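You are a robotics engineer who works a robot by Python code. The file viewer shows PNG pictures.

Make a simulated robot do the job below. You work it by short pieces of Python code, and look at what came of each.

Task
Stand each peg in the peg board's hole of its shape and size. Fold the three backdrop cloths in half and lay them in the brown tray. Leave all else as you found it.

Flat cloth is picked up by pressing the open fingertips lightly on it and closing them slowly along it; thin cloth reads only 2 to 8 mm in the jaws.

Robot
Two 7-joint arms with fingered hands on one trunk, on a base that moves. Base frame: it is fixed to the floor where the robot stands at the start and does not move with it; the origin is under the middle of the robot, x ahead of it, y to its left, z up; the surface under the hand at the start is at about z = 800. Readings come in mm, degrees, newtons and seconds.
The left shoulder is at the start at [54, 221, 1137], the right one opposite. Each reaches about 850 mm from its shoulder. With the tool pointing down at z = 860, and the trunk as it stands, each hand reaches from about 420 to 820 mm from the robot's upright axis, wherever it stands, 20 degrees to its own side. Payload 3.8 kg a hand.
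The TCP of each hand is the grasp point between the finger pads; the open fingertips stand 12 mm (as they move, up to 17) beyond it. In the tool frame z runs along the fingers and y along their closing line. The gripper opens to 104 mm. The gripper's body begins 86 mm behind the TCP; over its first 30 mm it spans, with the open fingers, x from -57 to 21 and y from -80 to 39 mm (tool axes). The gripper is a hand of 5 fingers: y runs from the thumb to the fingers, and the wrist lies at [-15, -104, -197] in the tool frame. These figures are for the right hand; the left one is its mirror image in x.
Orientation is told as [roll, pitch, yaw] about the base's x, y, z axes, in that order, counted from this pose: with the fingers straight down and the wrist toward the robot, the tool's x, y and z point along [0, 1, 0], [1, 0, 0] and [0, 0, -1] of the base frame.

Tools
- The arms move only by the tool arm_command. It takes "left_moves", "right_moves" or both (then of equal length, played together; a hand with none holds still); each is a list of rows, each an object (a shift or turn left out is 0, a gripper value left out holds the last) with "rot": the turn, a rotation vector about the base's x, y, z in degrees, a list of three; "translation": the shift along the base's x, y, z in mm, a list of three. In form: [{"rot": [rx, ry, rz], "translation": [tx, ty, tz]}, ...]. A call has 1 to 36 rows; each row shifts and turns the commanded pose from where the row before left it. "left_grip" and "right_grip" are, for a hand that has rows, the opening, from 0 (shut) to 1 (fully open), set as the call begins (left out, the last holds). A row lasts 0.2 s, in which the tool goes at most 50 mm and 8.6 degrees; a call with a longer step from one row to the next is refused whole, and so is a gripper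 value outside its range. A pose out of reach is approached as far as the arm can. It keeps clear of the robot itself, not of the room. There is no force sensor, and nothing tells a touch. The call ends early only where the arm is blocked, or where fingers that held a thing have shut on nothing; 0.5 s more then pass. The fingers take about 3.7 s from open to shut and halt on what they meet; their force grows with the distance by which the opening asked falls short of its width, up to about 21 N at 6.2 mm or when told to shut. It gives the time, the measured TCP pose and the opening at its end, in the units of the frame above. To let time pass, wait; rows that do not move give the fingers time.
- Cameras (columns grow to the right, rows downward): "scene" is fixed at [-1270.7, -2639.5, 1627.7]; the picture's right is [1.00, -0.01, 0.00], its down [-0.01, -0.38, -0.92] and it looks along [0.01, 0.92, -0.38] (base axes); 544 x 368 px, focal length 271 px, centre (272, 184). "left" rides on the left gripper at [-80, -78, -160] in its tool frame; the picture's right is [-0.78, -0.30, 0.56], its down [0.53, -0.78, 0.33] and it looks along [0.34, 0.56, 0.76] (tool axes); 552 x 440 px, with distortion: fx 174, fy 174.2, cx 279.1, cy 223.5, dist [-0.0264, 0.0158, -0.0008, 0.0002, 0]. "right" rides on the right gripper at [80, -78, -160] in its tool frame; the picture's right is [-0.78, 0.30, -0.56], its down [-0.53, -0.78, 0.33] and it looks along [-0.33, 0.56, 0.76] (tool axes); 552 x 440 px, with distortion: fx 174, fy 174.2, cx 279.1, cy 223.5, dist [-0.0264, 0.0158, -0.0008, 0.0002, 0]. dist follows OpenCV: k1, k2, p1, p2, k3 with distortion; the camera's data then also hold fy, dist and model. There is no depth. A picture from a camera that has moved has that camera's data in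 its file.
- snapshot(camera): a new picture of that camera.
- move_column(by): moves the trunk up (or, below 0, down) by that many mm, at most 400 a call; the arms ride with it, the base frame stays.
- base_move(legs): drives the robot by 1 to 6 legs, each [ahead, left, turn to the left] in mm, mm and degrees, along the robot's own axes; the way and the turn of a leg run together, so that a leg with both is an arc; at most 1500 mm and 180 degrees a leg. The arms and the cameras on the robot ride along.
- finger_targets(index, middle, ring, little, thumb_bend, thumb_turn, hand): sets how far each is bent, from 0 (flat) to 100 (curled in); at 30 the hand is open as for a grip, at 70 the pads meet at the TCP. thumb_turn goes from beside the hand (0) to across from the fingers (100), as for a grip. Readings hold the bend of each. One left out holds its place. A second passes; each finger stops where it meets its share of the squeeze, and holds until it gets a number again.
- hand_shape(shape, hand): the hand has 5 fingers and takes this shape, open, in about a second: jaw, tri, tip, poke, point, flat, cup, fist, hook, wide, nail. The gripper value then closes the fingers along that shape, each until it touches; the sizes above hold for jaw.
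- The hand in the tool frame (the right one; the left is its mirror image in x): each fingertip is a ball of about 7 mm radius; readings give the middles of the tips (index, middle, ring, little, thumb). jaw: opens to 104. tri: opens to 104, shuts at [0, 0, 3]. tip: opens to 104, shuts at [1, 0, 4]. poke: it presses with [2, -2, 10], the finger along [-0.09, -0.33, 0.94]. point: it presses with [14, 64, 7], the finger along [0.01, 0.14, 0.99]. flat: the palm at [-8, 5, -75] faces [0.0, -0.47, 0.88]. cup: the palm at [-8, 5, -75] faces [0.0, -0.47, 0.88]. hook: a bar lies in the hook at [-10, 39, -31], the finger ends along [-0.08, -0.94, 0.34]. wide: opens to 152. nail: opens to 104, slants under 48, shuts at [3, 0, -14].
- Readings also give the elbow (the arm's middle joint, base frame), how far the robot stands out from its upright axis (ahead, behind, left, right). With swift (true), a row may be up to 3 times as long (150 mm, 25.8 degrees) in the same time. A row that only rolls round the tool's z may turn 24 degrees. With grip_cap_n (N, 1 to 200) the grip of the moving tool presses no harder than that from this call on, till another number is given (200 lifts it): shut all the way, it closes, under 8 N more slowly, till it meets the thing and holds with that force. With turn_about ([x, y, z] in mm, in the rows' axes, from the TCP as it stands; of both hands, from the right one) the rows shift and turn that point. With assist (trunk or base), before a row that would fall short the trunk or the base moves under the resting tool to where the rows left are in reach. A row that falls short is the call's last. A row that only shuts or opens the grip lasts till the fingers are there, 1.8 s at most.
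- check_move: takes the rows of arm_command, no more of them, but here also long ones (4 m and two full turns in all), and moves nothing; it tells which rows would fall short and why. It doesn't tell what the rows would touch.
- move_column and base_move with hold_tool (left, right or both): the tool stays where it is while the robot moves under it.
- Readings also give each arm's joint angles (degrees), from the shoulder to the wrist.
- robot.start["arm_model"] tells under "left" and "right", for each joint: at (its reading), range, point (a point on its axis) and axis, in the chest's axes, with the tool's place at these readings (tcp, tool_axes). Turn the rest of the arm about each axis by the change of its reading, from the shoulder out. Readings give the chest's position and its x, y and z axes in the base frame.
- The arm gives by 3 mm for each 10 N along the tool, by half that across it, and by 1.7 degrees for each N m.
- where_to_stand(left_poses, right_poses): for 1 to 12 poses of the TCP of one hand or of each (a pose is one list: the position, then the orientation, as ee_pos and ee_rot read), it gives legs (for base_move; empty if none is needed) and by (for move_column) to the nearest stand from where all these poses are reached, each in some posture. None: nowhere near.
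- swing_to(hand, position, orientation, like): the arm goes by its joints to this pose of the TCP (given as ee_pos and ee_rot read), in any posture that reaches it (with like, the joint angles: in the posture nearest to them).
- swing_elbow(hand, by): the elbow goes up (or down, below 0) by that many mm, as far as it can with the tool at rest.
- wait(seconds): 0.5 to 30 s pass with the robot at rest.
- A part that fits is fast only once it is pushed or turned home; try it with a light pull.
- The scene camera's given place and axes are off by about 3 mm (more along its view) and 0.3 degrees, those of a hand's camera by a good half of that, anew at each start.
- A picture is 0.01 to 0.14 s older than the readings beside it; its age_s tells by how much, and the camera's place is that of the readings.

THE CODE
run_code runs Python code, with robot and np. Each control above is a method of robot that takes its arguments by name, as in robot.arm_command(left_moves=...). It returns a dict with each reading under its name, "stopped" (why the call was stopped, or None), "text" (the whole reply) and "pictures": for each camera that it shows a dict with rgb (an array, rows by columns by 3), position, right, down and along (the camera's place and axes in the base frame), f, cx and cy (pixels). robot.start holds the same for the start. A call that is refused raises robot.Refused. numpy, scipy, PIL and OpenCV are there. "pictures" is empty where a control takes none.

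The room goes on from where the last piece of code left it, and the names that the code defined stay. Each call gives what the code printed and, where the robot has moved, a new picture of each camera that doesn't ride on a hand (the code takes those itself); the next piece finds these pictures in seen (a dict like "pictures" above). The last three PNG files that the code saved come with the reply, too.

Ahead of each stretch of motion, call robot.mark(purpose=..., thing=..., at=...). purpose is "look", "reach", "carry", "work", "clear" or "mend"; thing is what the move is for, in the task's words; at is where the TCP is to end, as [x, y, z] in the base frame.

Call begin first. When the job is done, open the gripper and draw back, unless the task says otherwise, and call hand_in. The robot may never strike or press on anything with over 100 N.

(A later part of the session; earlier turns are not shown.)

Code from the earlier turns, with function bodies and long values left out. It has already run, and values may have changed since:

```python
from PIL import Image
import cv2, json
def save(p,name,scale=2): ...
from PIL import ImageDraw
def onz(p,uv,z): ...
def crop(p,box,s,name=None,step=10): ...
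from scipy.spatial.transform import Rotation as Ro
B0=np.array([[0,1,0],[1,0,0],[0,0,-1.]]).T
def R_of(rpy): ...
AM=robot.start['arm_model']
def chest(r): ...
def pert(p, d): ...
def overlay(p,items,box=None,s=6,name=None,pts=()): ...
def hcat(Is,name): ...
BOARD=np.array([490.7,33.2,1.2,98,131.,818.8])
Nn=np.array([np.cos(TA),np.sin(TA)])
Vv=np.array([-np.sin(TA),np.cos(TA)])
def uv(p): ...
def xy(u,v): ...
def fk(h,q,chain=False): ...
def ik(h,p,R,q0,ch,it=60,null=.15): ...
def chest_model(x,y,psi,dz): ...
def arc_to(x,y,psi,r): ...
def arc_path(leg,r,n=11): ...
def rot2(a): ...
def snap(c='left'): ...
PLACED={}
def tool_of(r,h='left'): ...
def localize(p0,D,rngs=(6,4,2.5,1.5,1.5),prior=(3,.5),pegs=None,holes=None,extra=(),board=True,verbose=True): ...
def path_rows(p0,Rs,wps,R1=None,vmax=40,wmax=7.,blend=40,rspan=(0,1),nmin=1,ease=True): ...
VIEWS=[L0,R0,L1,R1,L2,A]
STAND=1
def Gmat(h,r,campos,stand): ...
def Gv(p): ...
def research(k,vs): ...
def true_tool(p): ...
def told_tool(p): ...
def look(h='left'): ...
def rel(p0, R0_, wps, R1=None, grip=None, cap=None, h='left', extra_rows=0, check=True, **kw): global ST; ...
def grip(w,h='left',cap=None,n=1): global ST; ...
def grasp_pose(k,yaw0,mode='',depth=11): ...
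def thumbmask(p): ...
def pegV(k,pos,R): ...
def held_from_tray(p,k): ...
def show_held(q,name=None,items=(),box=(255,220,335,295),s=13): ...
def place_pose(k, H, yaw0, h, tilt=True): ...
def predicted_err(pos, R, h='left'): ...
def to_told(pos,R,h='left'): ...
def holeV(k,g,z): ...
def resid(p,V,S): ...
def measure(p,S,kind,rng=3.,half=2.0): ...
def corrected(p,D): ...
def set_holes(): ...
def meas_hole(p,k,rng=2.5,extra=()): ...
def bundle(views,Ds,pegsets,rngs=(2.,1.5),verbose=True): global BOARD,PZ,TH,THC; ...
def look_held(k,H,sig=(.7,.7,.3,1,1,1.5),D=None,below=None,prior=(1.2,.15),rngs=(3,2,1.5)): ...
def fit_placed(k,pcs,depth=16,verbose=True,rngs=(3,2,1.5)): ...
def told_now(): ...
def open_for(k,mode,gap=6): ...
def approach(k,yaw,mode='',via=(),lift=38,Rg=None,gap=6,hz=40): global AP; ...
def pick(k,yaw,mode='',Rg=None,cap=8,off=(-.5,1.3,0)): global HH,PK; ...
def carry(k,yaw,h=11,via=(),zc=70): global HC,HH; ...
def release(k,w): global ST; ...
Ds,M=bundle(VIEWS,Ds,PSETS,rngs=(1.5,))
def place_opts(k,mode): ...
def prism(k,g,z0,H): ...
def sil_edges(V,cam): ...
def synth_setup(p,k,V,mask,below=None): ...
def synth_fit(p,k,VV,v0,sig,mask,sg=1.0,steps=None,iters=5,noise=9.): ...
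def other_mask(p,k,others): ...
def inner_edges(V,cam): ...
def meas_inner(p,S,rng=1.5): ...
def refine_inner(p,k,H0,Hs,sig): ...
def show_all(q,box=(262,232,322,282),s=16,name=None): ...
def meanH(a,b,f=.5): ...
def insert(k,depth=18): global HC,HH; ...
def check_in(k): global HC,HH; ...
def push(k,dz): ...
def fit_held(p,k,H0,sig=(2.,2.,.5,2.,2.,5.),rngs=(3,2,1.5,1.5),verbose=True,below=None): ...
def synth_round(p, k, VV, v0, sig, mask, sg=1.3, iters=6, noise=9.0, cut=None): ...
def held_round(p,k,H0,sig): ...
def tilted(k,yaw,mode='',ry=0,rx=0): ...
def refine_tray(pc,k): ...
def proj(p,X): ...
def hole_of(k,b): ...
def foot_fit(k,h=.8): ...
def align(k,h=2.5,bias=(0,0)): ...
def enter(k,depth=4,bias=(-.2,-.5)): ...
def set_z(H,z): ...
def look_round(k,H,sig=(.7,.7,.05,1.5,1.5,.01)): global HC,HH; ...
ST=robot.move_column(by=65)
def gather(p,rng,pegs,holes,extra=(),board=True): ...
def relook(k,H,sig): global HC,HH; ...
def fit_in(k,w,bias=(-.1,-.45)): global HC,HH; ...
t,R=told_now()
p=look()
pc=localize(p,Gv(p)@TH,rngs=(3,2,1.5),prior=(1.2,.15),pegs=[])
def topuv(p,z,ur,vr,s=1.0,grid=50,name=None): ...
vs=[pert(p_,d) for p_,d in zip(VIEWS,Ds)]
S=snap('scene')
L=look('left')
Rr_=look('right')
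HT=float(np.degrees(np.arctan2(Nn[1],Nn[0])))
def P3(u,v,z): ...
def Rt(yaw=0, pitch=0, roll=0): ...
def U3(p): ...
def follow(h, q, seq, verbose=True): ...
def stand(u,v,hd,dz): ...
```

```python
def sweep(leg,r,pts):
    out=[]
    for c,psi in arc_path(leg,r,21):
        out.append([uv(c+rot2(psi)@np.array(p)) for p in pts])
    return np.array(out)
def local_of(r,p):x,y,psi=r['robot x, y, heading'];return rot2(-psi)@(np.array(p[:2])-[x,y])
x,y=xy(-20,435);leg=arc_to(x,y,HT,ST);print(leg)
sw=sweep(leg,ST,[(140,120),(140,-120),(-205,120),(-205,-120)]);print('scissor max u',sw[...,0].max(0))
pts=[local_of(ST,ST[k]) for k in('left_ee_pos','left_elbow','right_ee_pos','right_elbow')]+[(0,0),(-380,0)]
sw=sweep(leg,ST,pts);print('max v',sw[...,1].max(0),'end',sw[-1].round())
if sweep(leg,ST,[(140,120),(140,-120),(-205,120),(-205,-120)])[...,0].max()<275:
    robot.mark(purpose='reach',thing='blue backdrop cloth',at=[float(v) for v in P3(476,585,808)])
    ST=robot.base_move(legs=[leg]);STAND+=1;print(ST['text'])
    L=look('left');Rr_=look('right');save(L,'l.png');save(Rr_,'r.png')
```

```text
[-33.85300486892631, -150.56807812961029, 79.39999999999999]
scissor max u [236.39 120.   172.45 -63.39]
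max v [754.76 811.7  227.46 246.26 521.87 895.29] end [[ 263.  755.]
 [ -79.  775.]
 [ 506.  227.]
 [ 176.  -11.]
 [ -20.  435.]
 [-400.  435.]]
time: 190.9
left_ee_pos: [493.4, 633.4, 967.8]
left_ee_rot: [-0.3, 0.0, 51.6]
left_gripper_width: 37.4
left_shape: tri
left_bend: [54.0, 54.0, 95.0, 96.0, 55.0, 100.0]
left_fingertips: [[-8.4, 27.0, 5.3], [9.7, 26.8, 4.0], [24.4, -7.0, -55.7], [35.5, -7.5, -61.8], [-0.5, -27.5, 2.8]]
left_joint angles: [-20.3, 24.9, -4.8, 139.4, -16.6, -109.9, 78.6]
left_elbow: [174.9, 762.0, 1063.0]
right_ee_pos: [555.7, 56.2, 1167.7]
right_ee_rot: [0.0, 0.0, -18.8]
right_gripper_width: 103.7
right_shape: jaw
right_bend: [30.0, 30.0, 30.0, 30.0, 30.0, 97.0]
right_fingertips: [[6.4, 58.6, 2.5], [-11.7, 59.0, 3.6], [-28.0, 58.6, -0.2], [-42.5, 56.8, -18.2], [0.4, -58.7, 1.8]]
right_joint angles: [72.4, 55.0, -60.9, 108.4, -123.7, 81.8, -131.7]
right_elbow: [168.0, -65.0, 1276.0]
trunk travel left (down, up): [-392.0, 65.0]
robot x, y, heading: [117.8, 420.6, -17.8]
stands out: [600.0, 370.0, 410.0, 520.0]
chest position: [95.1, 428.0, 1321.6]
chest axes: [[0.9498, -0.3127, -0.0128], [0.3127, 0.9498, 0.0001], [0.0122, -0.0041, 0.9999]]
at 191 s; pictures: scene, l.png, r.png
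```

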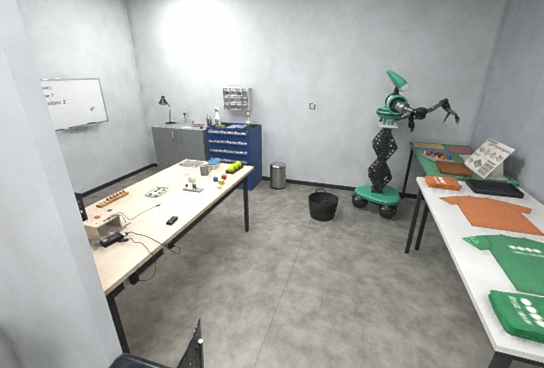

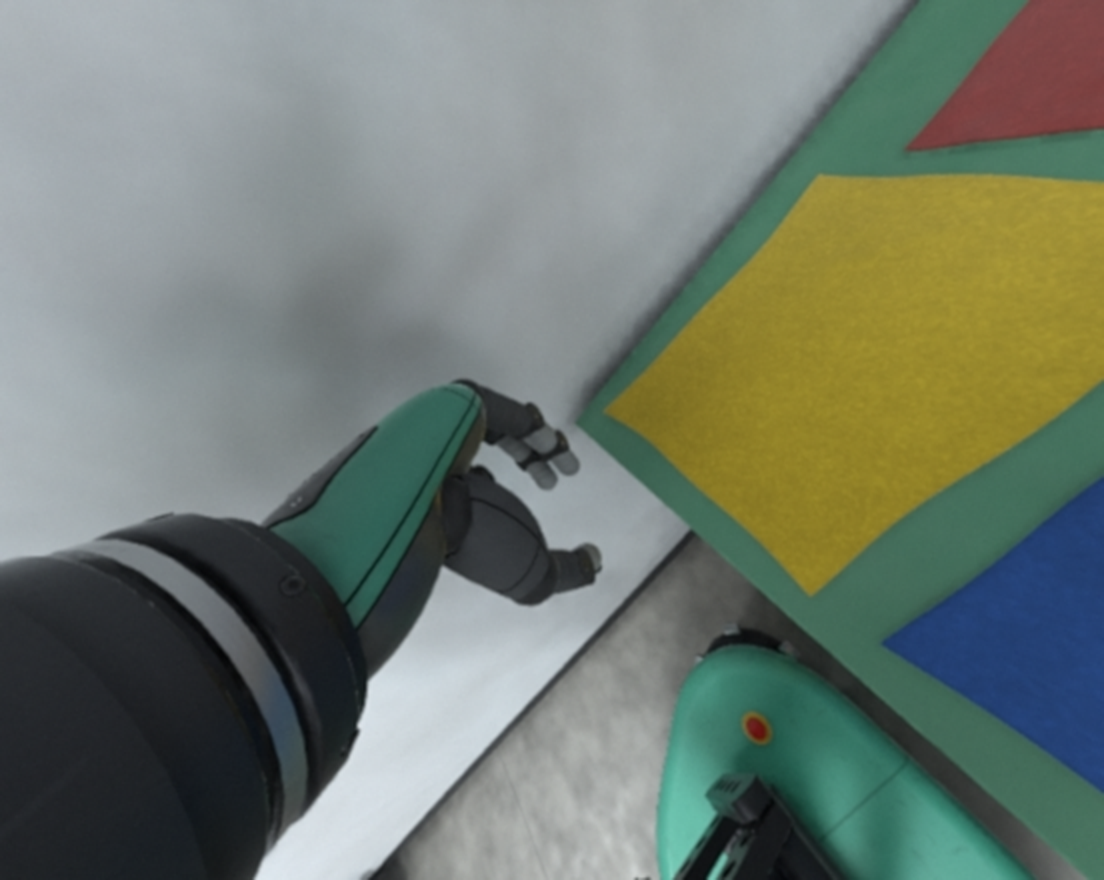

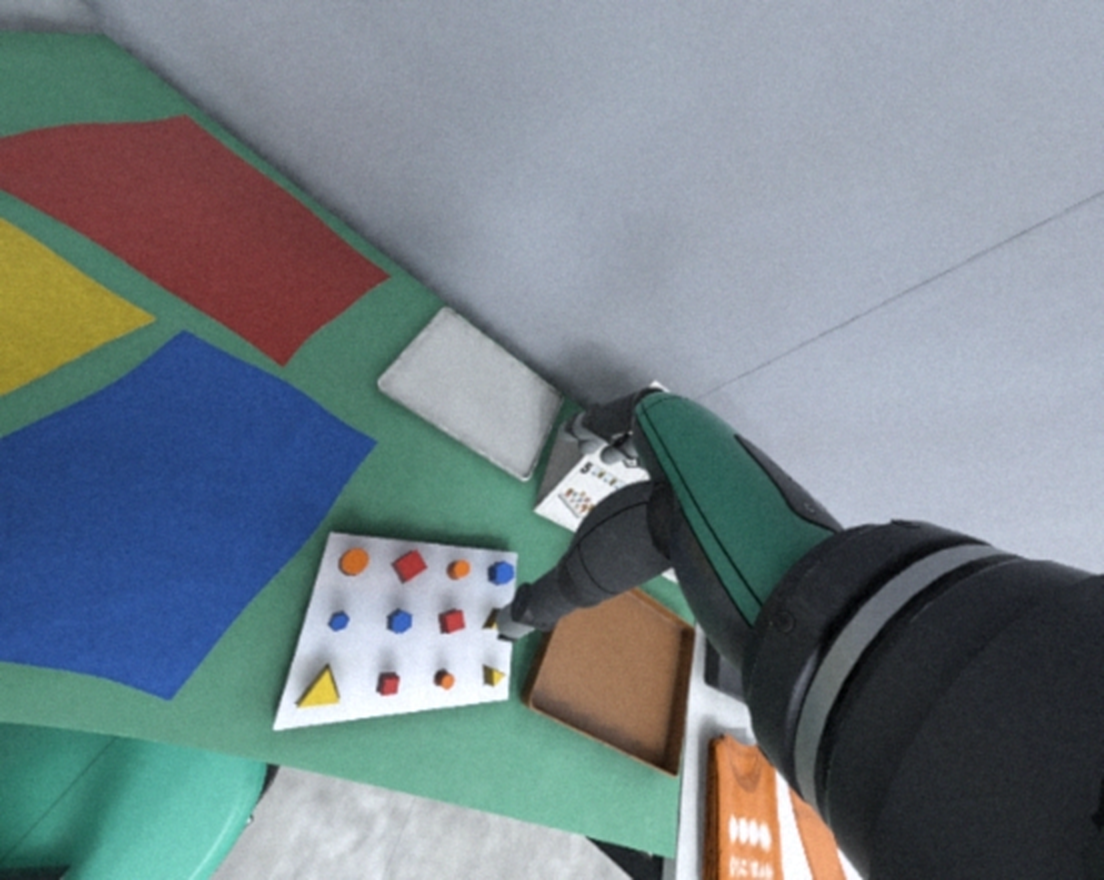

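```python
def cor(p):return corrected(p,Gv(p)@TH)
Lc,Rcam=cor(L),cor(Rr_);print(Lc['D'],Rcam['D'])
Rl=localize(Rr_,Rcam['D'],prior=(6,1.))
CV=[(Lc,'L'),(Rl,'R')]
a=topuv(Lc,800,(260,960),(280,980),1.2);b=topuv(Rl,800,(260,960),(280,980),1.2);hcat([a,b],'t.png')
print('board corners');
print(BOARD)
# wall foot (skirting) in left picture
for px in [(690,535),(560,655),(400,830)]:
    print('floor',U3(onz(Lc,np.array(px)/2-.25,0)).round(),' z80',U3(onz(Lc,np.array(px)/2-.25,80)).round())
```

```text
[-4.42  0.26 -4.61 -0.19  0.49 -0.18] [-2.05  2.95  2.92  0.22  0.15  0.71]
loc D [-1.25  2.97  2.2   0.18  0.28  0.63] n 118 med 0.101 sd [3.8  2.91 0.8  0.28 0.41 0.07]
board corners
[485.69  29.58   1.4   96.5  128.79 822.81]
floor [223. 959.   0.]  z80 [229. 938.  80.]
floor [-372. 1003.    0.]  z80 [-324.  978.   80.]
floor [-1316.  1004.     0.]  z80 [-1200.   980.    80.]
at 191 s; pictures: t.png
```

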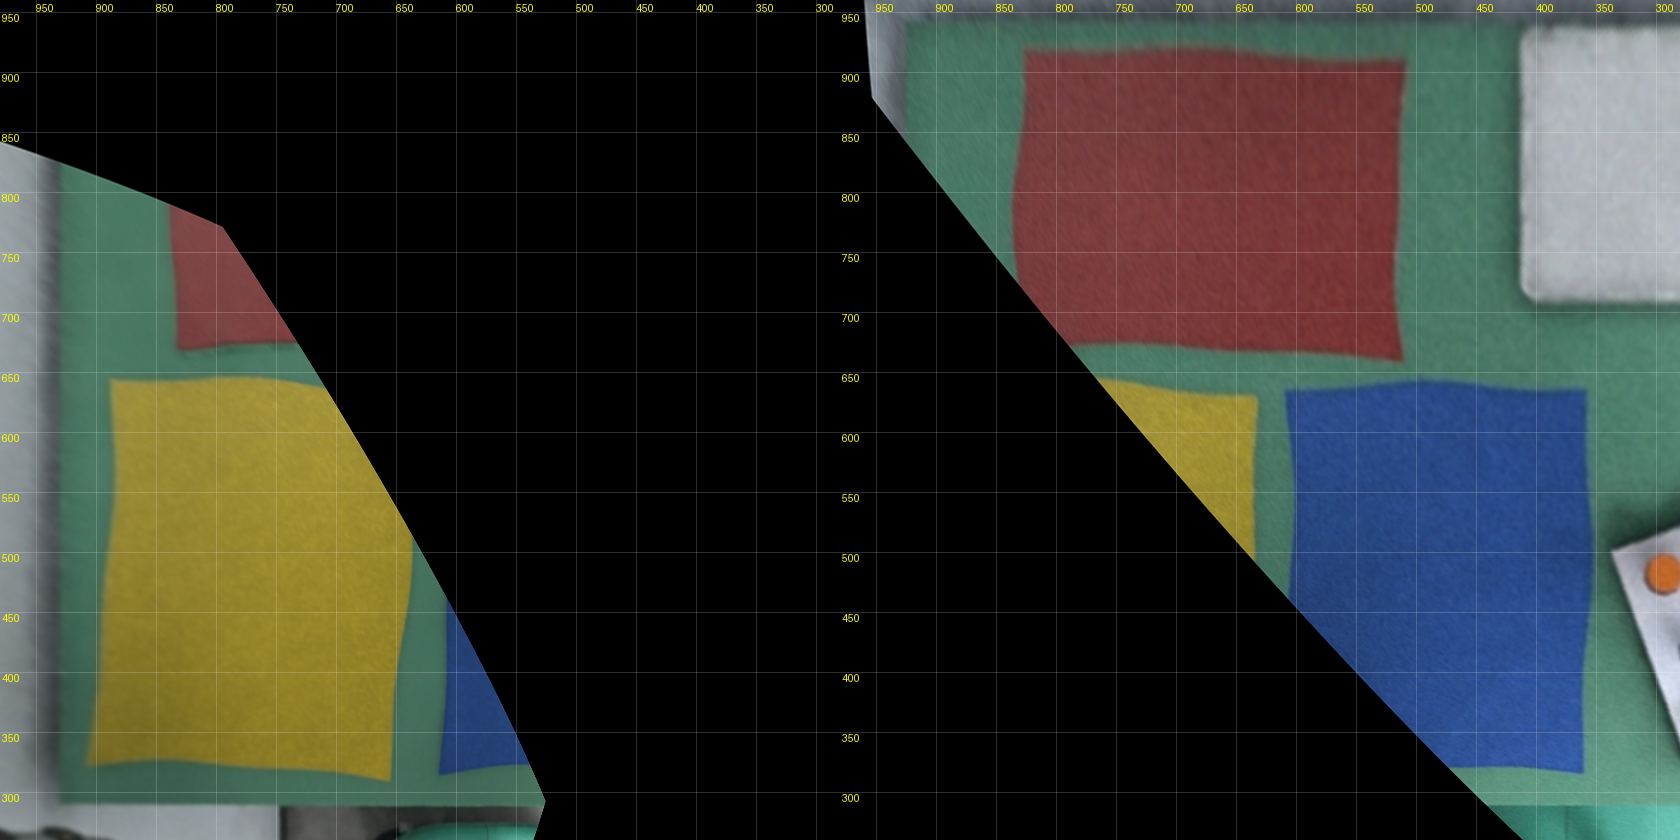

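```python
ch=chest(ST)
pR=P3(470,385,985);RR=Rt(8,0,10)
q,e,el,mg=ik('right',pR,RR,[17,24,-32,95,23,-60,28],ch);print(q,e,U3(el),mg)
q0=np.array(ST['right_joint angles'])
for t in np.linspace(0,1,9):
    p,R_=fk('right',q0+(q-q0)*t);print(U3(ch[0]+ch[1]@p).round(),(ch[1]@R_[:,2]).round(2))
```

```text
[ 32.55  30.14 -45.63 106.45  26.03 -72.12  45.96] 2.336002436466093e-13 [ 151.84   88.11 1108.64] 37.54894359473607
[ 508.  231. 1168.] [-0. -0. -1.]
[ 485.  366. 1179.] [ 0.08  0.64 -0.76]
[ 467.  451. 1245.] [ 0.14  0.98 -0.14]
[ 485.  469. 1318.] [0.34 0.8  0.5 ]
[ 536.  437. 1345.] [0.64 0.24 0.73]
[ 589.  390. 1298.] [ 0.87 -0.3   0.38]
[ 604.  360. 1193.] [ 0.83 -0.48 -0.28]
[ 562.  362. 1075.] [ 0.49 -0.25 -0.83]
[470. 385. 985.] [ 0.03  0.17 -0.98]
at 191 s; pictures: none, as the robot has not moved
```

```python
def rows_between(p0,R0_,seq):
    rows=[]
    for p,R_ in seq:
        rows.append({'translation':[float(v) for v in p-p0],'rot':[float(v) for v in Ro.from_matrix(R_@R0_.T).as_rotvec(degrees=True)]});p0,R0_=p,R_
    return rows
def as_if(p,R_,st):
    # pose p,R seen from stand st=(u,v,hd), put in front of the robot as it stands now
    x,y,psi=ST['robot x, y, heading'];c=xy(st[0],st[1]);a=psi-(HT+st[2])
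    return np.r_[np.array([x,y])+rot2(a)@(p[:2]-c),p[2]],Ro.from_euler('z',a,degrees=True).as_matrix()@R_
def seq_for(h,sg,vv,stB,pitch):
    return [(P3(478,vv,900),Rt(8*sg,0,10*sg)),(P3(478,vv,808),Rt(8*sg,0,10*sg)),(P3(478,vv,1040),Rt(8*sg,0,10*sg)),
      as_if(P3(595,-166-90*sg,960),Rt(8*sg-3,10,10*sg),stB),as_if(P3(453,-166-90*sg,820),Rt(8*sg-3,pitch,10*sg),stB),as_if(P3(410,-166-90*sg,900),Rt(8*sg-3,pitch,10*sg),stB),as_if(P3(450,-166-90*sg,1000),Rt(8*sg-3,0,10*sg),stB)]
for stB in((0,-40,-10),(20,40,-22)):
  for pitch in(15,25,35):
    rl=rows_between(*tool_of(ST,'left'),seq_for('left',-1,582,stB,pitch));rr=rows_between(*tool_of(ST,'right'),seq_for('right',1,402,stB,pitch))
    print(stB,pitch,robot.check_move(left_moves=rl,right_moves=rr)['text'])
for gap in(200,180,160,140,120,100,80):
    rl=rows_between(*tool_of(ST,'left'),[(P3(478,620,900),Rt()),(P3(478,490+gap/2,900),Rt())]);rr=rows_between(*tool_of(ST,'right'),[(P3(478,360,900),Rt()),(P3(478,490-gap/2,900),Rt())])
    print(gap,robot.check_move(left_moves=rl,right_moves=rr)['text'])
```

```text
(0, -40, -10) 15 every row is in reach
left fingertips at the last pose, as now bent (base frame): [[581.0, 307.0, 997.0], [587.0, 323.0, 995.0], [563.0, 359.0, 1051.0], [566.0, 370.0, 1055.0], [532.0, 333.0, 997.0]]
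right fingertips at the last pose, as now bent (base frame): [[592.0, 149.0, 999.0], [592.0, 133.0, 995.0], [591.0, 115.0, 996.0], [589.0, 97.0, 1012.0], [475.0, 149.0, 999.0]]
(0, -40, -10) 25 every row is in reach
left fingertips at the last pose, as now bent (base frame): [[581.0, 307.0, 997.0], [587.0, 323.0, 995.0], [563.0, 359.0, 1051.0], [566.0, 370.0, 1055.0], [532.0, 333.0, 997.0]]
right fingertips at the last pose, as now bent (base frame): [[592.0, 149.0, 999.0], [592.0, 133.0, 995.0], [591.0, 115.0, 996.0], [589.0, 97.0, 1012.0], [475.0, 149.0, 999.0]]
(0, -40, -10) 35 every row is in reach
left fingertips at the last pose, as now bent (base frame): [[581.0, 307.0, 997.0], [587.0, 323.0, 995.0], [563.0, 359.0, 1051.0], [566.0, 370.0, 1055.0], [532.0, 333.0, 997.0]]
right fingertips at the last pose, as now bent (base frame): [[592.0, 149.0, 999.0], [592.0, 133.0, 995.0], [591.0, 115.0, 996.0], [589.0, 97.0, 1012.0], [475.0, 149.0, 999.0]]
(20, 40, -22) 15 every row is in reach
left fingertips at the last pose, as now bent (base frame): [[581.0, 325.0, 997.0], [583.0, 342.0, 995.0], [552.0, 372.0, 1051.0], [552.0, 383.0, 1055.0], [527.0, 339.0, 997.0]]
right fingertips at the last pose, as now bent (base frame): [[624.0, 173.0, 999.0], [628.0, 157.0, 995.0], [631.0, 139.0, 996.0], [632.0, 121.0, 1012.0], [510.0, 148.0, 999.0]]
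(20, 40, -22) 25 every row is in reach
left fingertips at the last pose, as now bent (base frame): [[581.0, 325.0, 997.0], [583.0, 342.0, 995.0], [552.0, 372.0, 1051.0], [552.0, 383.0, 1055.0], [527.0, 339.0, 997.0]]
right fingertips at the last pose, as now bent (base frame): [[624.0, 173.0, 999.0], [628.0, 157.0, 995.0], [631.0, 139.0, 996.0], [632.0, 121.0, 1012.0], [510.0, 148.0, 999.0]]
(20, 40, -22) 35 every row is in reach
left fingertips at the last pose, as now bent (base frame): [[581.0, 325.0, 997.0], [583.0, 342.0, 995.0], [552.0, 372.0, 1051.0], [552.0, 383.0, 1055.0], [527.0, 339.0, 997.0]]
right fingertips at the last pose, as now bent (base frame): [[624.0, 173.0, 999.0], [628.0, 157.0, 995.0], [631.0, 139.0, 996.0], [632.0, 121.0, 1012.0], [510.0, 148.0, 999.0]]
200 every row is in reach
left fingertips at the last pose, as now bent (base frame): [[665.0, 390.0, 895.0], [670.0, 406.0, 896.0], [643.0, 432.0, 956.0], [645.0, 443.0, 962.0], [615.0, 415.0, 897.0]]
right fingertips at the last pose, as now bent (base frame): [[634.0, 203.0, 898.0], [630.0, 187.0, 897.0], [624.0, 171.0, 901.0], [618.0, 157.0, 920.0], [521.0, 235.0, 899.0]]
180 every row is in reach
left fingertips at the last pose, as now bent (base frame): [[661.0, 380.0, 895.0], [667.0, 396.0, 896.0], [640.0, 422.0, 956.0], [642.0, 433.0, 962.0], [612.0, 405.0, 897.0]]
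right fingertips at the last pose, as now bent (base frame): [[637.0, 213.0, 898.0], [633.0, 196.0, 897.0], [628.0, 180.0, 901.0], [621.0, 167.0, 920.0], [525.0, 245.0, 899.0]]
160 every row is in reach
left fingertips at the last pose, as now bent (base frame): [[658.0, 371.0, 895.0], [664.0, 387.0, 896.0], [637.0, 413.0, 956.0], [639.0, 424.0, 962.0], [609.0, 396.0, 897.0]]
right fingertips at the last pose, as now bent (base frame): [[641.0, 222.0, 898.0], [636.0, 206.0, 897.0], [631.0, 190.0, 901.0], [624.0, 176.0, 920.0], [528.0, 254.0, 899.0]]
140 every row is in reach
left fingertips at the last pose, as now bent (base frame): [[655.0, 361.0, 895.0], [660.0, 377.0, 896.0], [633.0, 403.0, 956.0], [636.0, 414.0, 962.0], [605.0, 386.0, 897.0]]
right fingertips at the last pose, as now bent (base frame): [[644.0, 232.0, 898.0], [639.0, 215.0, 897.0], [634.0, 199.0, 901.0], [627.0, 186.0, 920.0], [531.0, 264.0, 899.0]]
120 every row is in reach
left fingertips at the last pose, as now bent (base frame): [[652.0, 352.0, 895.0], [657.0, 368.0, 896.0], [630.0, 394.0, 956.0], [633.0, 405.0, 962.0], [602.0, 377.0, 897.0]]
right fingertips at the last pose, as now bent (base frame): [[647.0, 241.0, 898.0], [643.0, 225.0, 897.0], [637.0, 209.0, 901.0], [630.0, 195.0, 920.0], [534.0, 273.0, 899.0]]
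100 every row is in reach
left fingertips at the last pose, as now bent (base frame): [[649.0, 342.0, 895.0], [654.0, 358.0, 896.0], [627.0, 384.0, 956.0], [629.0, 395.0, 962.0], [599.0, 367.0, 897.0]]
right fingertips at the last pose, as now bent (base frame): [[650.0, 251.0, 898.0], [646.0, 234.0, 897.0], [640.0, 218.0, 901.0], [634.0, 205.0, 920.0], [537.0, 283.0, 899.0]]
80 every row is in reach
left fingertips at the last pose, as now bent (base frame): [[645.0, 333.0, 895.0], [651.0, 349.0, 896.0], [624.0, 375.0, 956.0], [626.0, 386.0, 962.0], [596.0, 358.0, 897.0]]
right fingertips at the last pose, as now bent (base frame): [[654.0, 260.0, 898.0], [649.0, 244.0, 897.0], [644.0, 228.0, 901.0], [637.0, 214.0, 920.0], [541.0, 292.0, 899.0]]
at 191 s; pictures: scene
```

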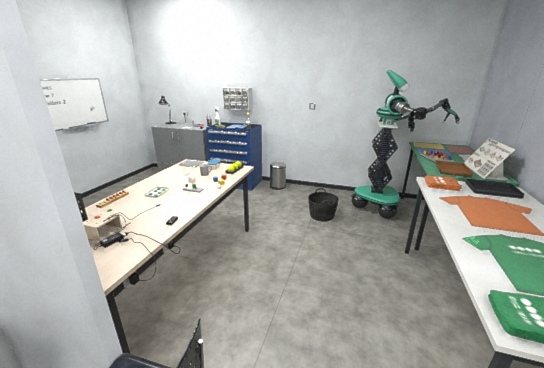

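```python
def rows2(pl,Rl0,wl,Rl1,pr,Rr0,wr,Rr1,**kw):
    n=kw.pop('nmin',1)
    for _ in range(3):
        a=path_rows(pl,Rl0,wl,Rl1,nmin=n,**kw);b=path_rows(pr,Rr0,wr,Rr1,nmin=n,**kw)
        if len(a)==len(b):return a,b
        n=max(len(a),len(b))
    raise ValueError
def play2(a,b,g=None,cap=None,check=True,**kw):
    global ST
    if check:
        t=robot.check_move(left_moves=a,right_moves=b)['text']
        if 'every row' not in t:print('NOT MOVED:',t);return False
    k=dict(left_moves=a,right_moves=b,**kw)
    if g is not None:
        g=g if hasattr(g,'__len__') else (g,g)
        if g[0] is not None:k['left_grip']=float(np.clip(g[0]/104,0,1))
        if g[1] is not None:k['right_grip']=float(np.clip(g[1]/104,0,1))
    if cap:k['grip_cap_n']=cap
    ST=robot.arm_command(**k);brief2();return not ST['stopped']
def brief2():
    for h in('left','right'):
        print(h,'uvz',U3(ST[h+'_ee_pos']).round(1),'rpy',ST[h+'_ee_rot'],'w',ST[h+'_gripper_width'],'q',np.round(ST[h+'_joint angles']),'elb',U3(ST[h+'_elbow']).round(),'bend',ST[h+'_bend'])
    print('t',ST['time'],'chest z',ST['chest position'][2],'out',ST['stands out'],'STOP: '+str(ST['stopped']) if ST['stopped'] else '')
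def go2(wl,Rl1,wr,Rr1,g=None,cap=None,extra=0,**kw):
    a,b=rows2(*tool_of(ST,'left'),wl,Rl1,*tool_of(ST,'right'),wr,Rr1,**kw);z=[{'translation':[0,0,0]}]*extra
    return play2(a+z,b+z,g,cap)
def camgap(pl,Rl_,pr,Rr__):return np.linalg.norm(pl+Rl_@[-80,-78,-160]-pr-Rr__@[80,-78,-160])
RLp,RRp=Rt(-8,-1.5,-8),Rt(8,-1.5,8)
print(camgap(P3(478,584,870),RLp,P3(478,400,870),RRp))
robot.mark(purpose='reach',thing='blue backdrop cloth',at=[float(v) for v in P3(478,584,808)])
ST=robot.hand_shape(shape='tri',hand='right')
go2([P3(470,600,930),P3(478,584,862)],RLp,[P3(480,392,960),P3(478,400,862)],RRp,g=52,cap=200,vmax=42,rspan=(0,.8))
L=look('left');Rr_=look('right');save(L,'l.png');save(Rr_,'r.png')
print(ST['left_fingertips'],ST['right_fingertips'])
```

```text
91.66902596965691
left uvz [478.1 584.  862.7] rpy [-8.3, 1.5, -26.7] w 48.8 q [ 15.  25. -27.  92.  24. -57.  21.] elb [  81.  768. 1065.] bend [50.0, 50.0, 95.0, 96.0, 51.0, 100.0]
right uvz [478.  399.7 861.6] rpy [7.7, 1.5, -10.8] w 51.9 q [  49.   31.  -79.   88. -154.   51. -115.] elb [ 196.   92. 1148.] bend [50.0, 50.0, 95.0, 96.0, 50.0, 100.0]
t 195.8 chest z 1321.7 out [570.0, 370.0, 400.0, 420.0] 
[[-8.6, 32.9, 5.4], [8.4, 32.9, 3.8], [24.4, -7.0, -55.7], [35.5, -7.5, -61.8], [0.5, -34.5, 3.3]] [[8.8, 32.9, 3.9], [-8.8, 33.7, 3.7], [-25.4, -7.8, -55.2], [-35.9, -8.7, -62.3], [0.0, -33.9, 2.9]]
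at 196 s; pictures: scene, l.png, r.png
```

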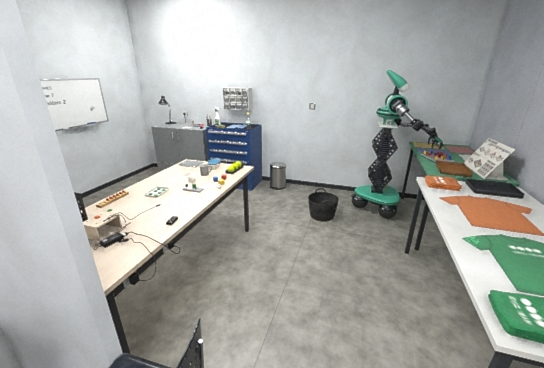

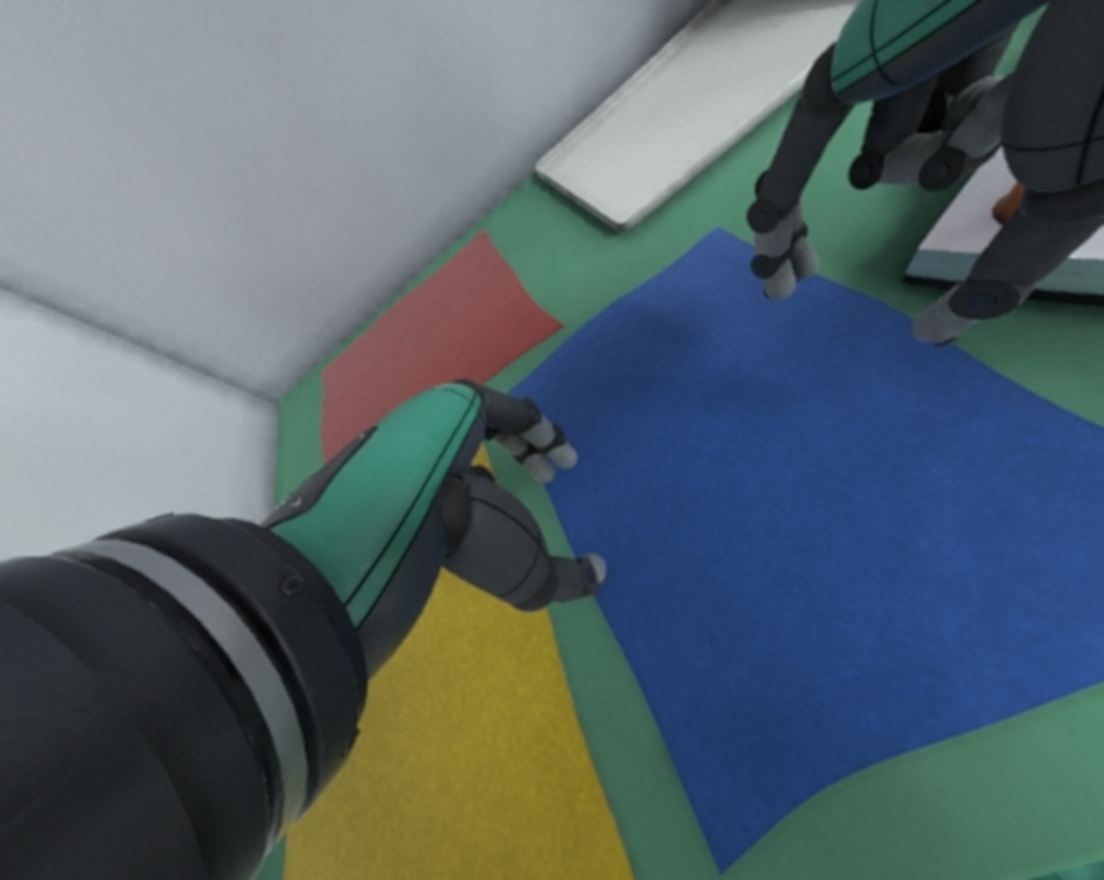

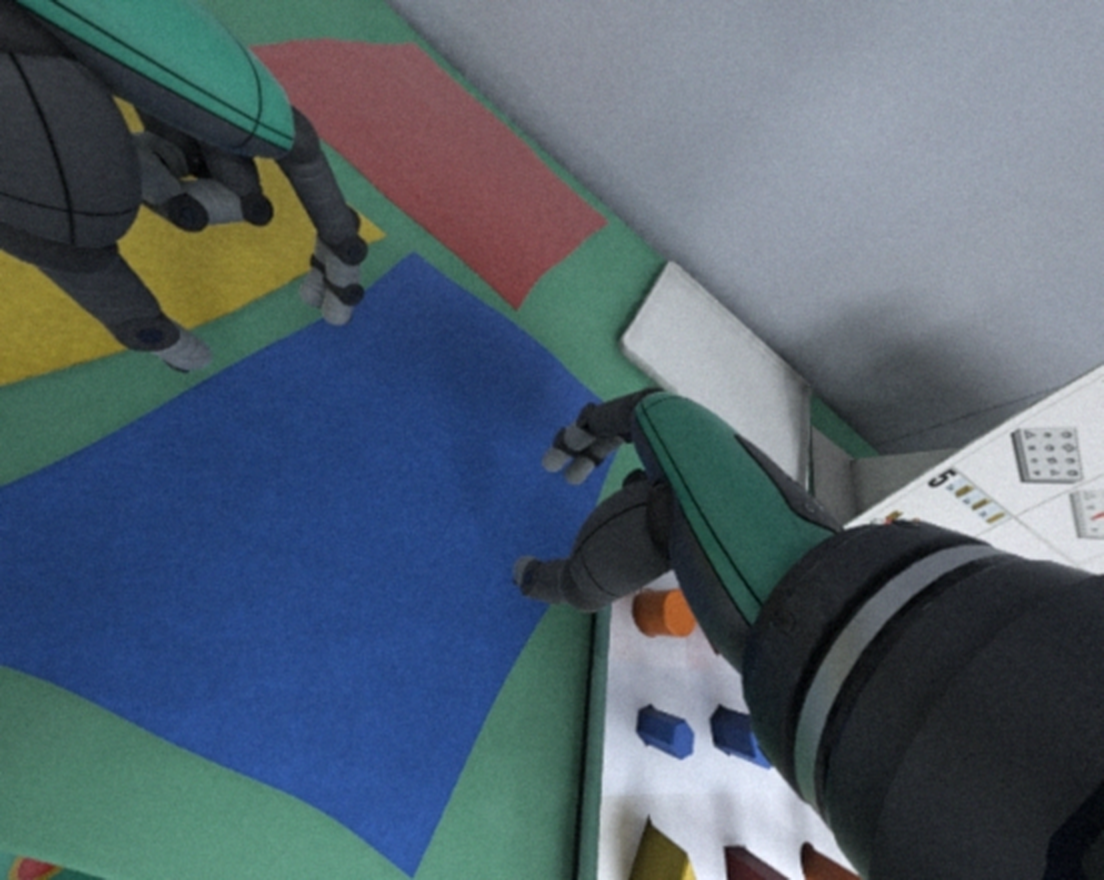

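```python
Lc,Rcam=cor(L),cor(Rr_);print(Lc['D'],Rcam['D'])
Rl=localize(Rr_,Rcam['D'],prior=(4,.5))
def tips(h,r=None):
    r=r or ST;p,R_=tool_of(r,h);return p+np.array(r[h+'_fingertips'])[[0,1,4]]@R_.T
def terr(h):
    p,R_=tool_of(ST,h);return predicted_err(p,R_,h)[0]
print('tool err',terr('left'),terr('right'))
a=topuv(Lc,800,(280,700),(300,680),2);b=topuv(Rl,800,(280,700),(300,680),2);hcat([a,b],'t.png')
def mark_tips(p,box,s):
    I=crop(p,box,s);d=ImageDraw.Draw(I)
    for h in('left','right'):
        for X_ in tips(h)+terr(h)[:3]:
            q=(proj(p,X_)-box[:2]+.5)*s;r=7*174/np.linalg.norm(X_-p['position'])*s
            d.ellipse([q[0]-r,q[1]-r,q[0]+r,q[1]+r],outline=(255,0,0))
    return I
hcat([mark_tips(Lc,(360,100,510,190),6),mark_tips(Lc,(245,200,325,305),6)],'a.png')
hcat([mark_tips(Rl,(50,110,200,200),6),mark_tips(Rl,(240,200,320,305),6)],'b.png')
```

```text
[-3.95  1.74 -6.32 -0.03  0.76 -0.23] [-1.18  2.22  3.85  0.42  0.13  0.44]
loc D [-1.32  5.5   7.27  0.5   0.13  0.6 ] n 75 med 0.107 sd [1.56 1.51 1.48 0.4  0.36 0.25]
tool err [-6.36 -0.39 -5.9   0.08  0.71 -0.17] [-0.46  4.31  1.53  0.33  0.12  0.31]
at 196 s; pictures: t.png, a.png, b.png
```

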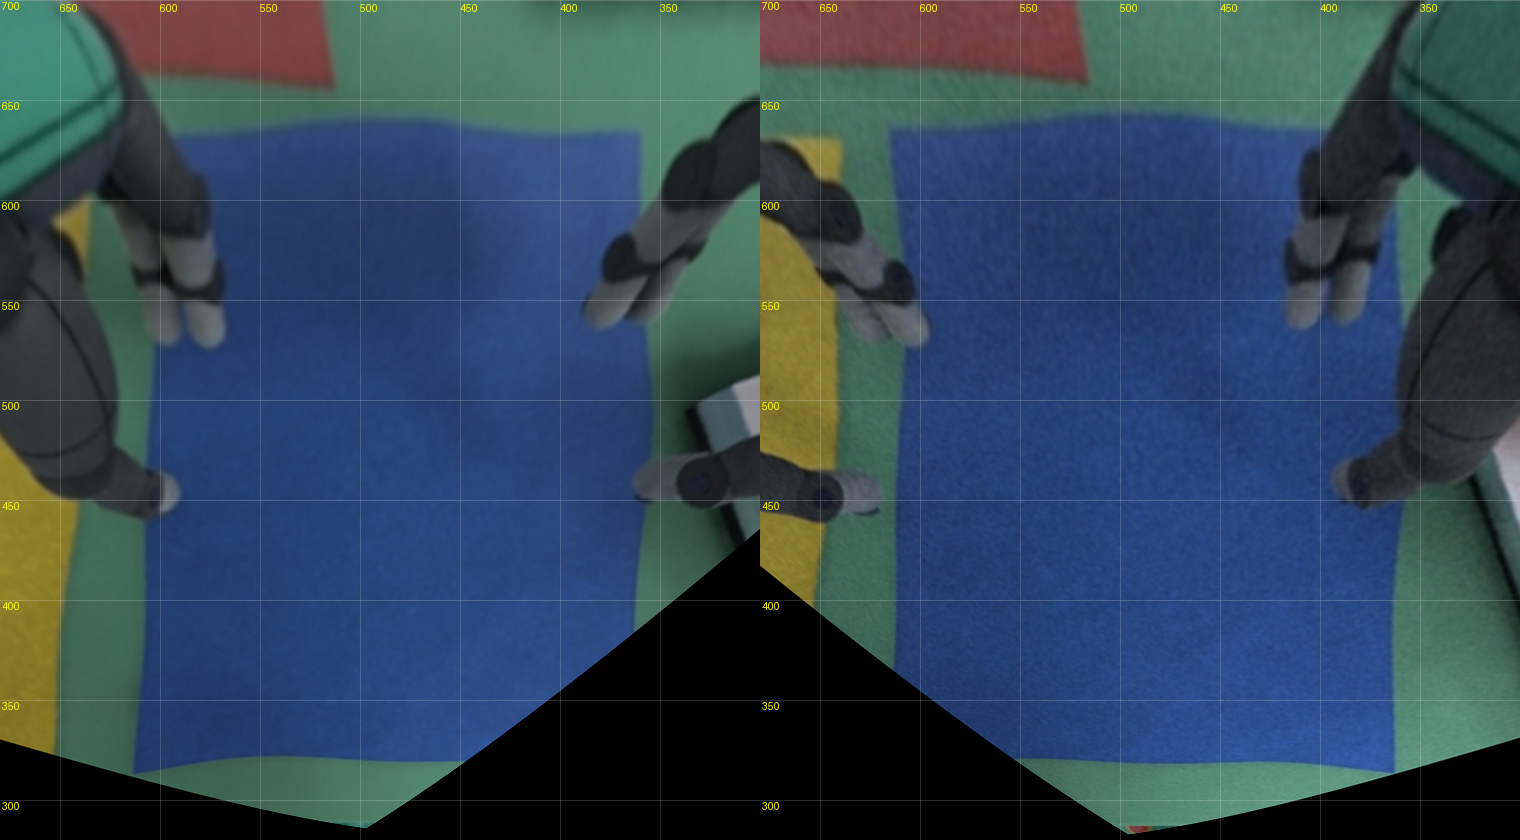

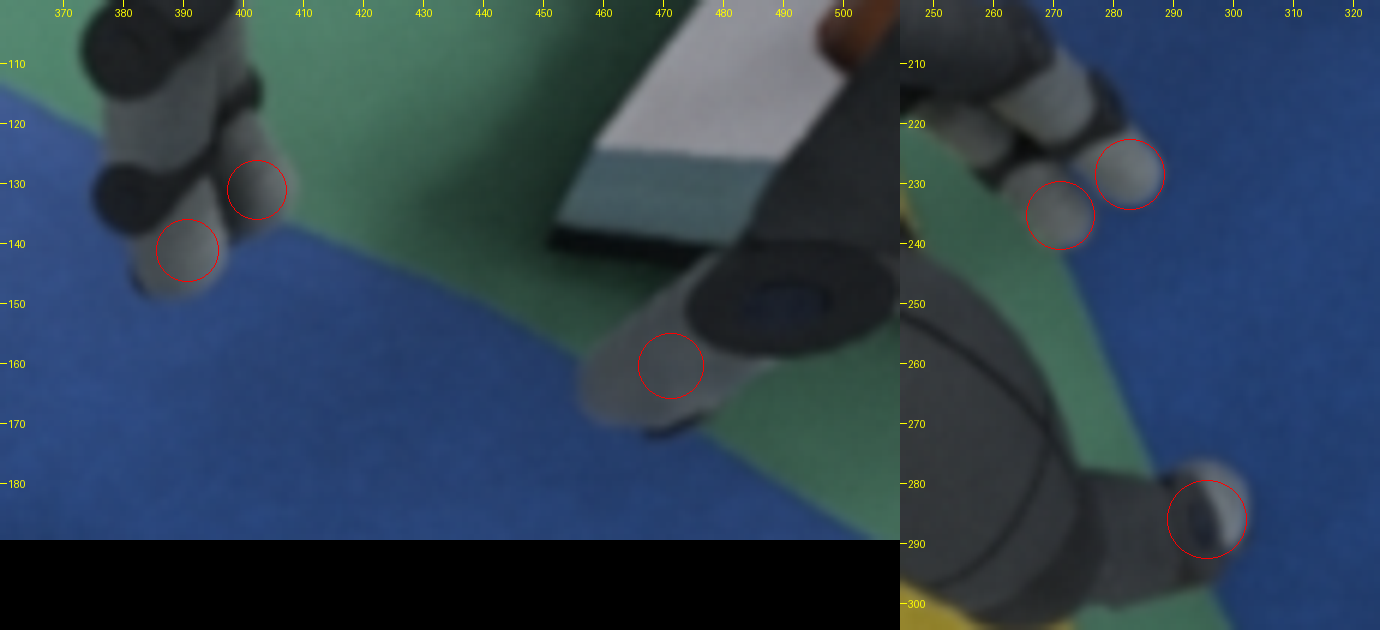

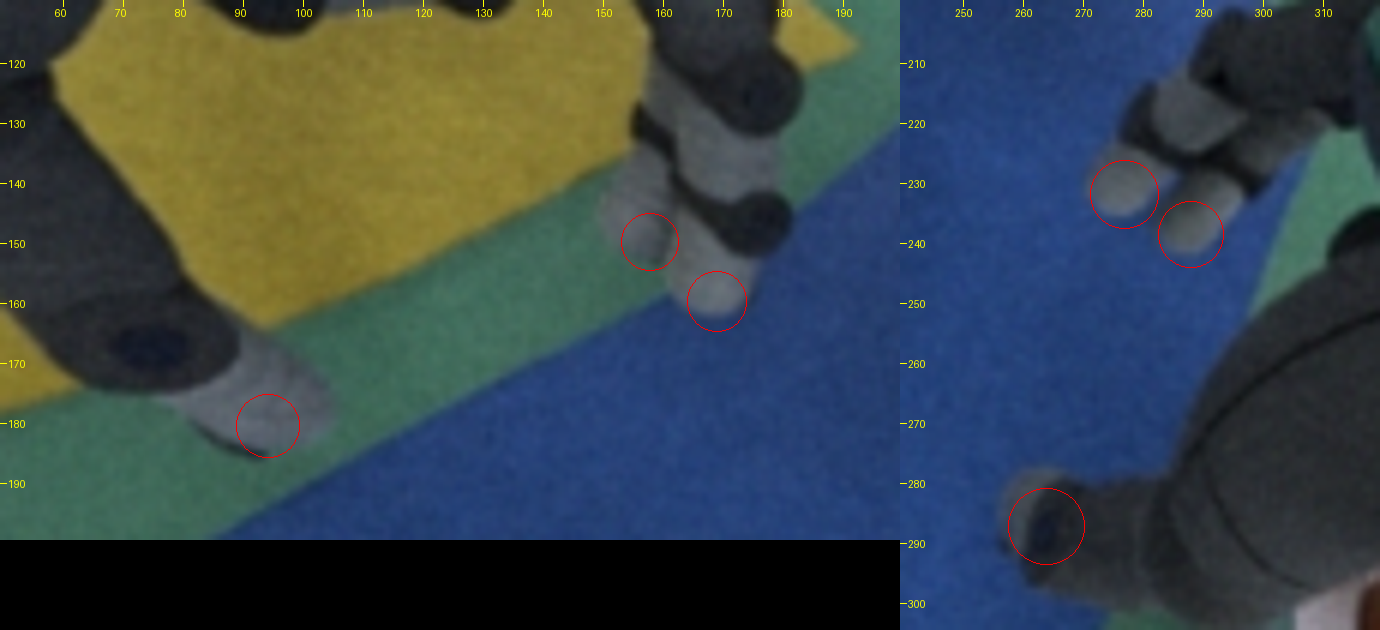

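```python
def level(h,yaw,roll,dR=None):
    # pitch at which thumb and fingers touch together; returns R, depth of the tips' centres under the TCP
    T=np.array(ST[h+'_fingertips'])[[0,1,4]];best=None
    E_=np.eye(3) if dR is None else Ro.from_rotvec(dR,degrees=True).as_matrix()
    for pt in np.arange(-6,8,.1):
        z=(T@(E_@Rt(yaw,pt,roll)).T)[:,2];e=abs(.7*z[:2].min()+.3*z[:2].max()-z[2])
        if best is None or e<best[0]:best=(e,pt,z)
    return Rt(yaw,best[1],roll),-best[2][2],best[1],best[2]
eL,eR=terr('left'),terr('right')
RLp,dL,ptL,zz=level('left',-8,-8,eL[3:]);print(ptL,zz);RRp,dR,ptR,zz=level('right',8,8,eR[3:]);print(ptR,zz)
gL=P3(476.5,582,801+7+dL-2)-eL[:3];gR=P3(476.5,401,801+7+dR-2)-eR[:3];print(U3(gL),U3(gR))
robot.mark(purpose='reach',thing='blue backdrop cloth',at=[float(v) for v in gL])
go2([gL+[0,0,12],gL],RLp,[gR+[0,0,12],gR],RRp,vmax=12,rspan=(0,.6),blend=8)
print('short by',ST['left_ee_pos'][2]-gL[2],ST['right_ee_pos'][2]-gR[2]);print(ST['left_fingertips'],ST['right_fingertips'])
L=look('left');Rr_=look('right');save(L,'l.png');save(Rr_,'r.png')
```

```text
1.7999999999999723 [-3.46 -4.32 -4.02]
1.299999999999974 [-1.95 -4.27 -3.53]
[482.4  584.41 815.92] [478.32 397.07 808.  ]
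left uvz [481.9 583.7 816.8] rpy [-7.7, -1.8, -26.7] w 49.9 q [ 13.  22. -28.  84.  21. -46.  20.] elb [  75.  757. 1059.] bend [50.0, 50.0, 95.0, 96.0, 50.0, 100.0]
right uvz [478.7 398.  810.4] rpy [8.2, -1.3, -10.5] w 51.9 q [  44.   28.  -80.   79. -162.   42. -111.] elb [ 185.  105. 1129.] bend [50.0, 50.0, 95.0, 96.0, 50.0, 100.0]
t 197.7 chest z 1321.9 out [570.0, 370.0, 390.0, 400.0] 
short by 0.8790295771307228 2.396907388044383
[[-8.6, 32.9, 5.4], [8.4, 32.9, 3.8], [24.4, -7.0, -55.7], [35.5, -7.5, -61.8], [0.0, -34.2, 3.1]] [[8.8, 32.9, 3.9], [-8.8, 33.7, 3.7], [-25.4, -7.8, -55.2], [-35.9, -8.7, -62.3], [0.0, -33.9, 2.9]]
at 198 s; pictures: scene, l.png, r.png
```

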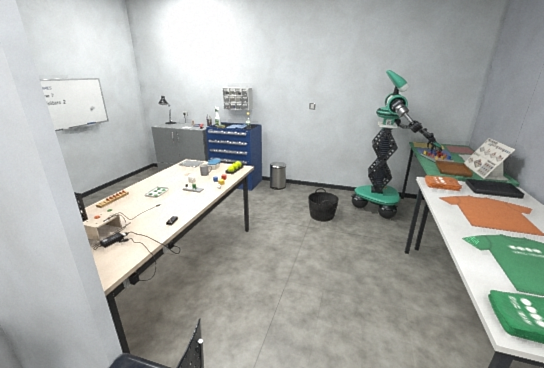

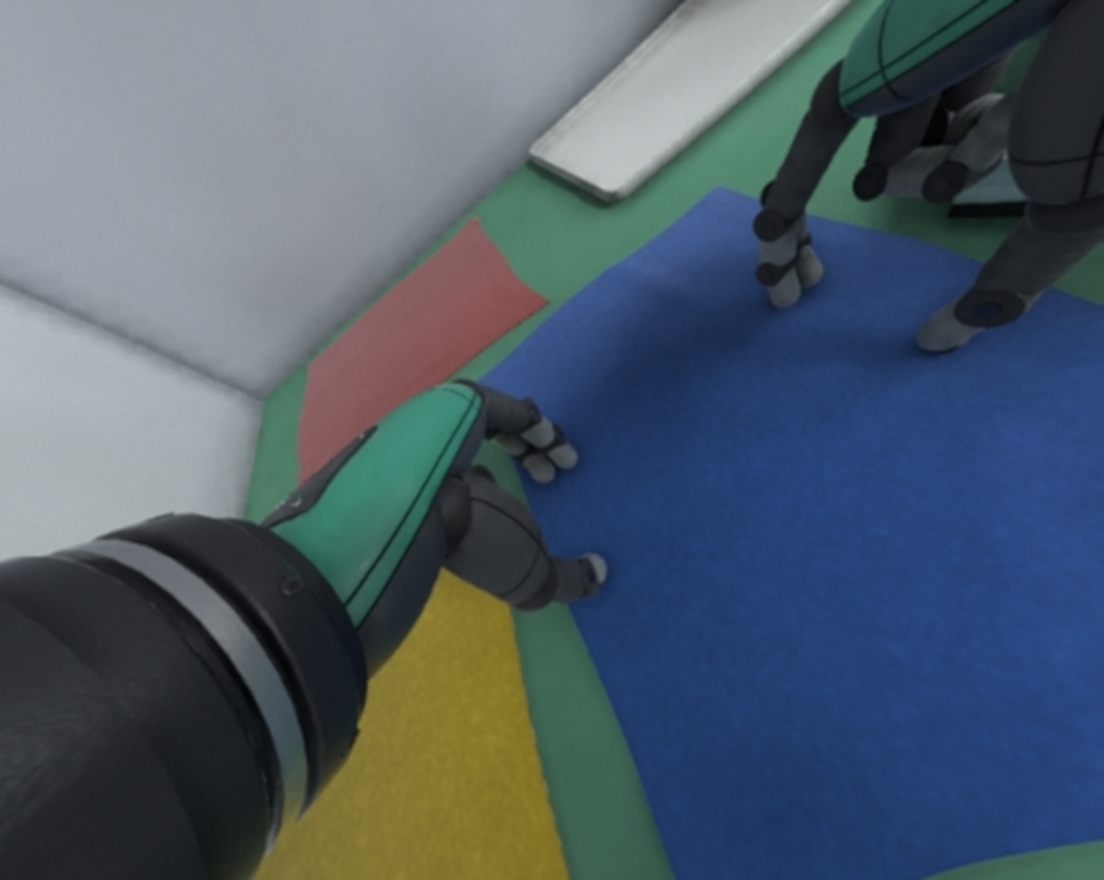

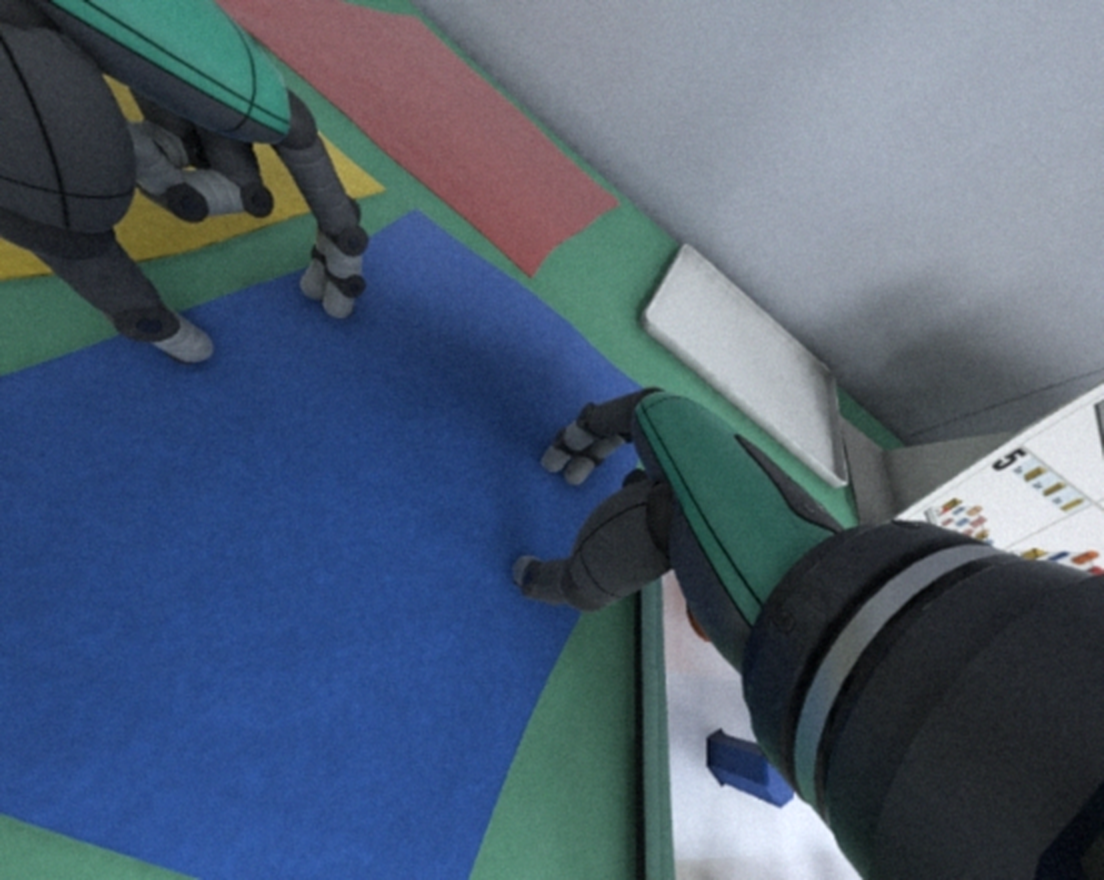

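```python
robot.mark(purpose='work',thing='blue backdrop cloth',at=[float(v) for v in gL])
Z={'translation':[0,0,0]}
play2([{'translation':[0,0,-1.5]}]+[Z]*10,[Z]*11,g=0,check=False)
print(ST['left_fingertips'],ST['right_fingertips'])
L=look('left');Rr_=look('right');save(L,'l.png');save(Rr_,'r.png')
```

```text
left uvz [483.3 583.5 816.8] rpy [-7.8, -2.2, -26.8] w 9.4 q [ 13.  22. -28.  84.  21. -46.  20.] elb [  75.  756. 1059.] bend [71.0, 71.0, 95.0, 96.0, 57.0, 100.0]
right uvz [478.1 397.2 809.8] rpy [8.2, -1.3, -10.5] w 7.0 q [  44.   28.  -80.   79. -162.   42. -111.] elb [ 185.  105. 1128.] bend [71.0, 58.0, 96.0, 97.0, 69.0, 100.0]
t 200.4 chest z 1321.7 out [560.0, 370.0, 390.0, 400.0] 
[[-7.3, -0.6, 2.9], [8.5, 3.3, 4.4], [24.4, -7.0, -55.7], [35.5, -7.5, -61.8], [0.6, -25.3, 3.1]] [[9.2, -1.2, 3.4], [-8.5, 23.8, 2.8], [-25.4, -7.8, -55.2], [-36.5, -7.7, -61.9], [-0.2, -8.0, 1.7]]
at 200 s; pictures: scene, l.png, r.png
```

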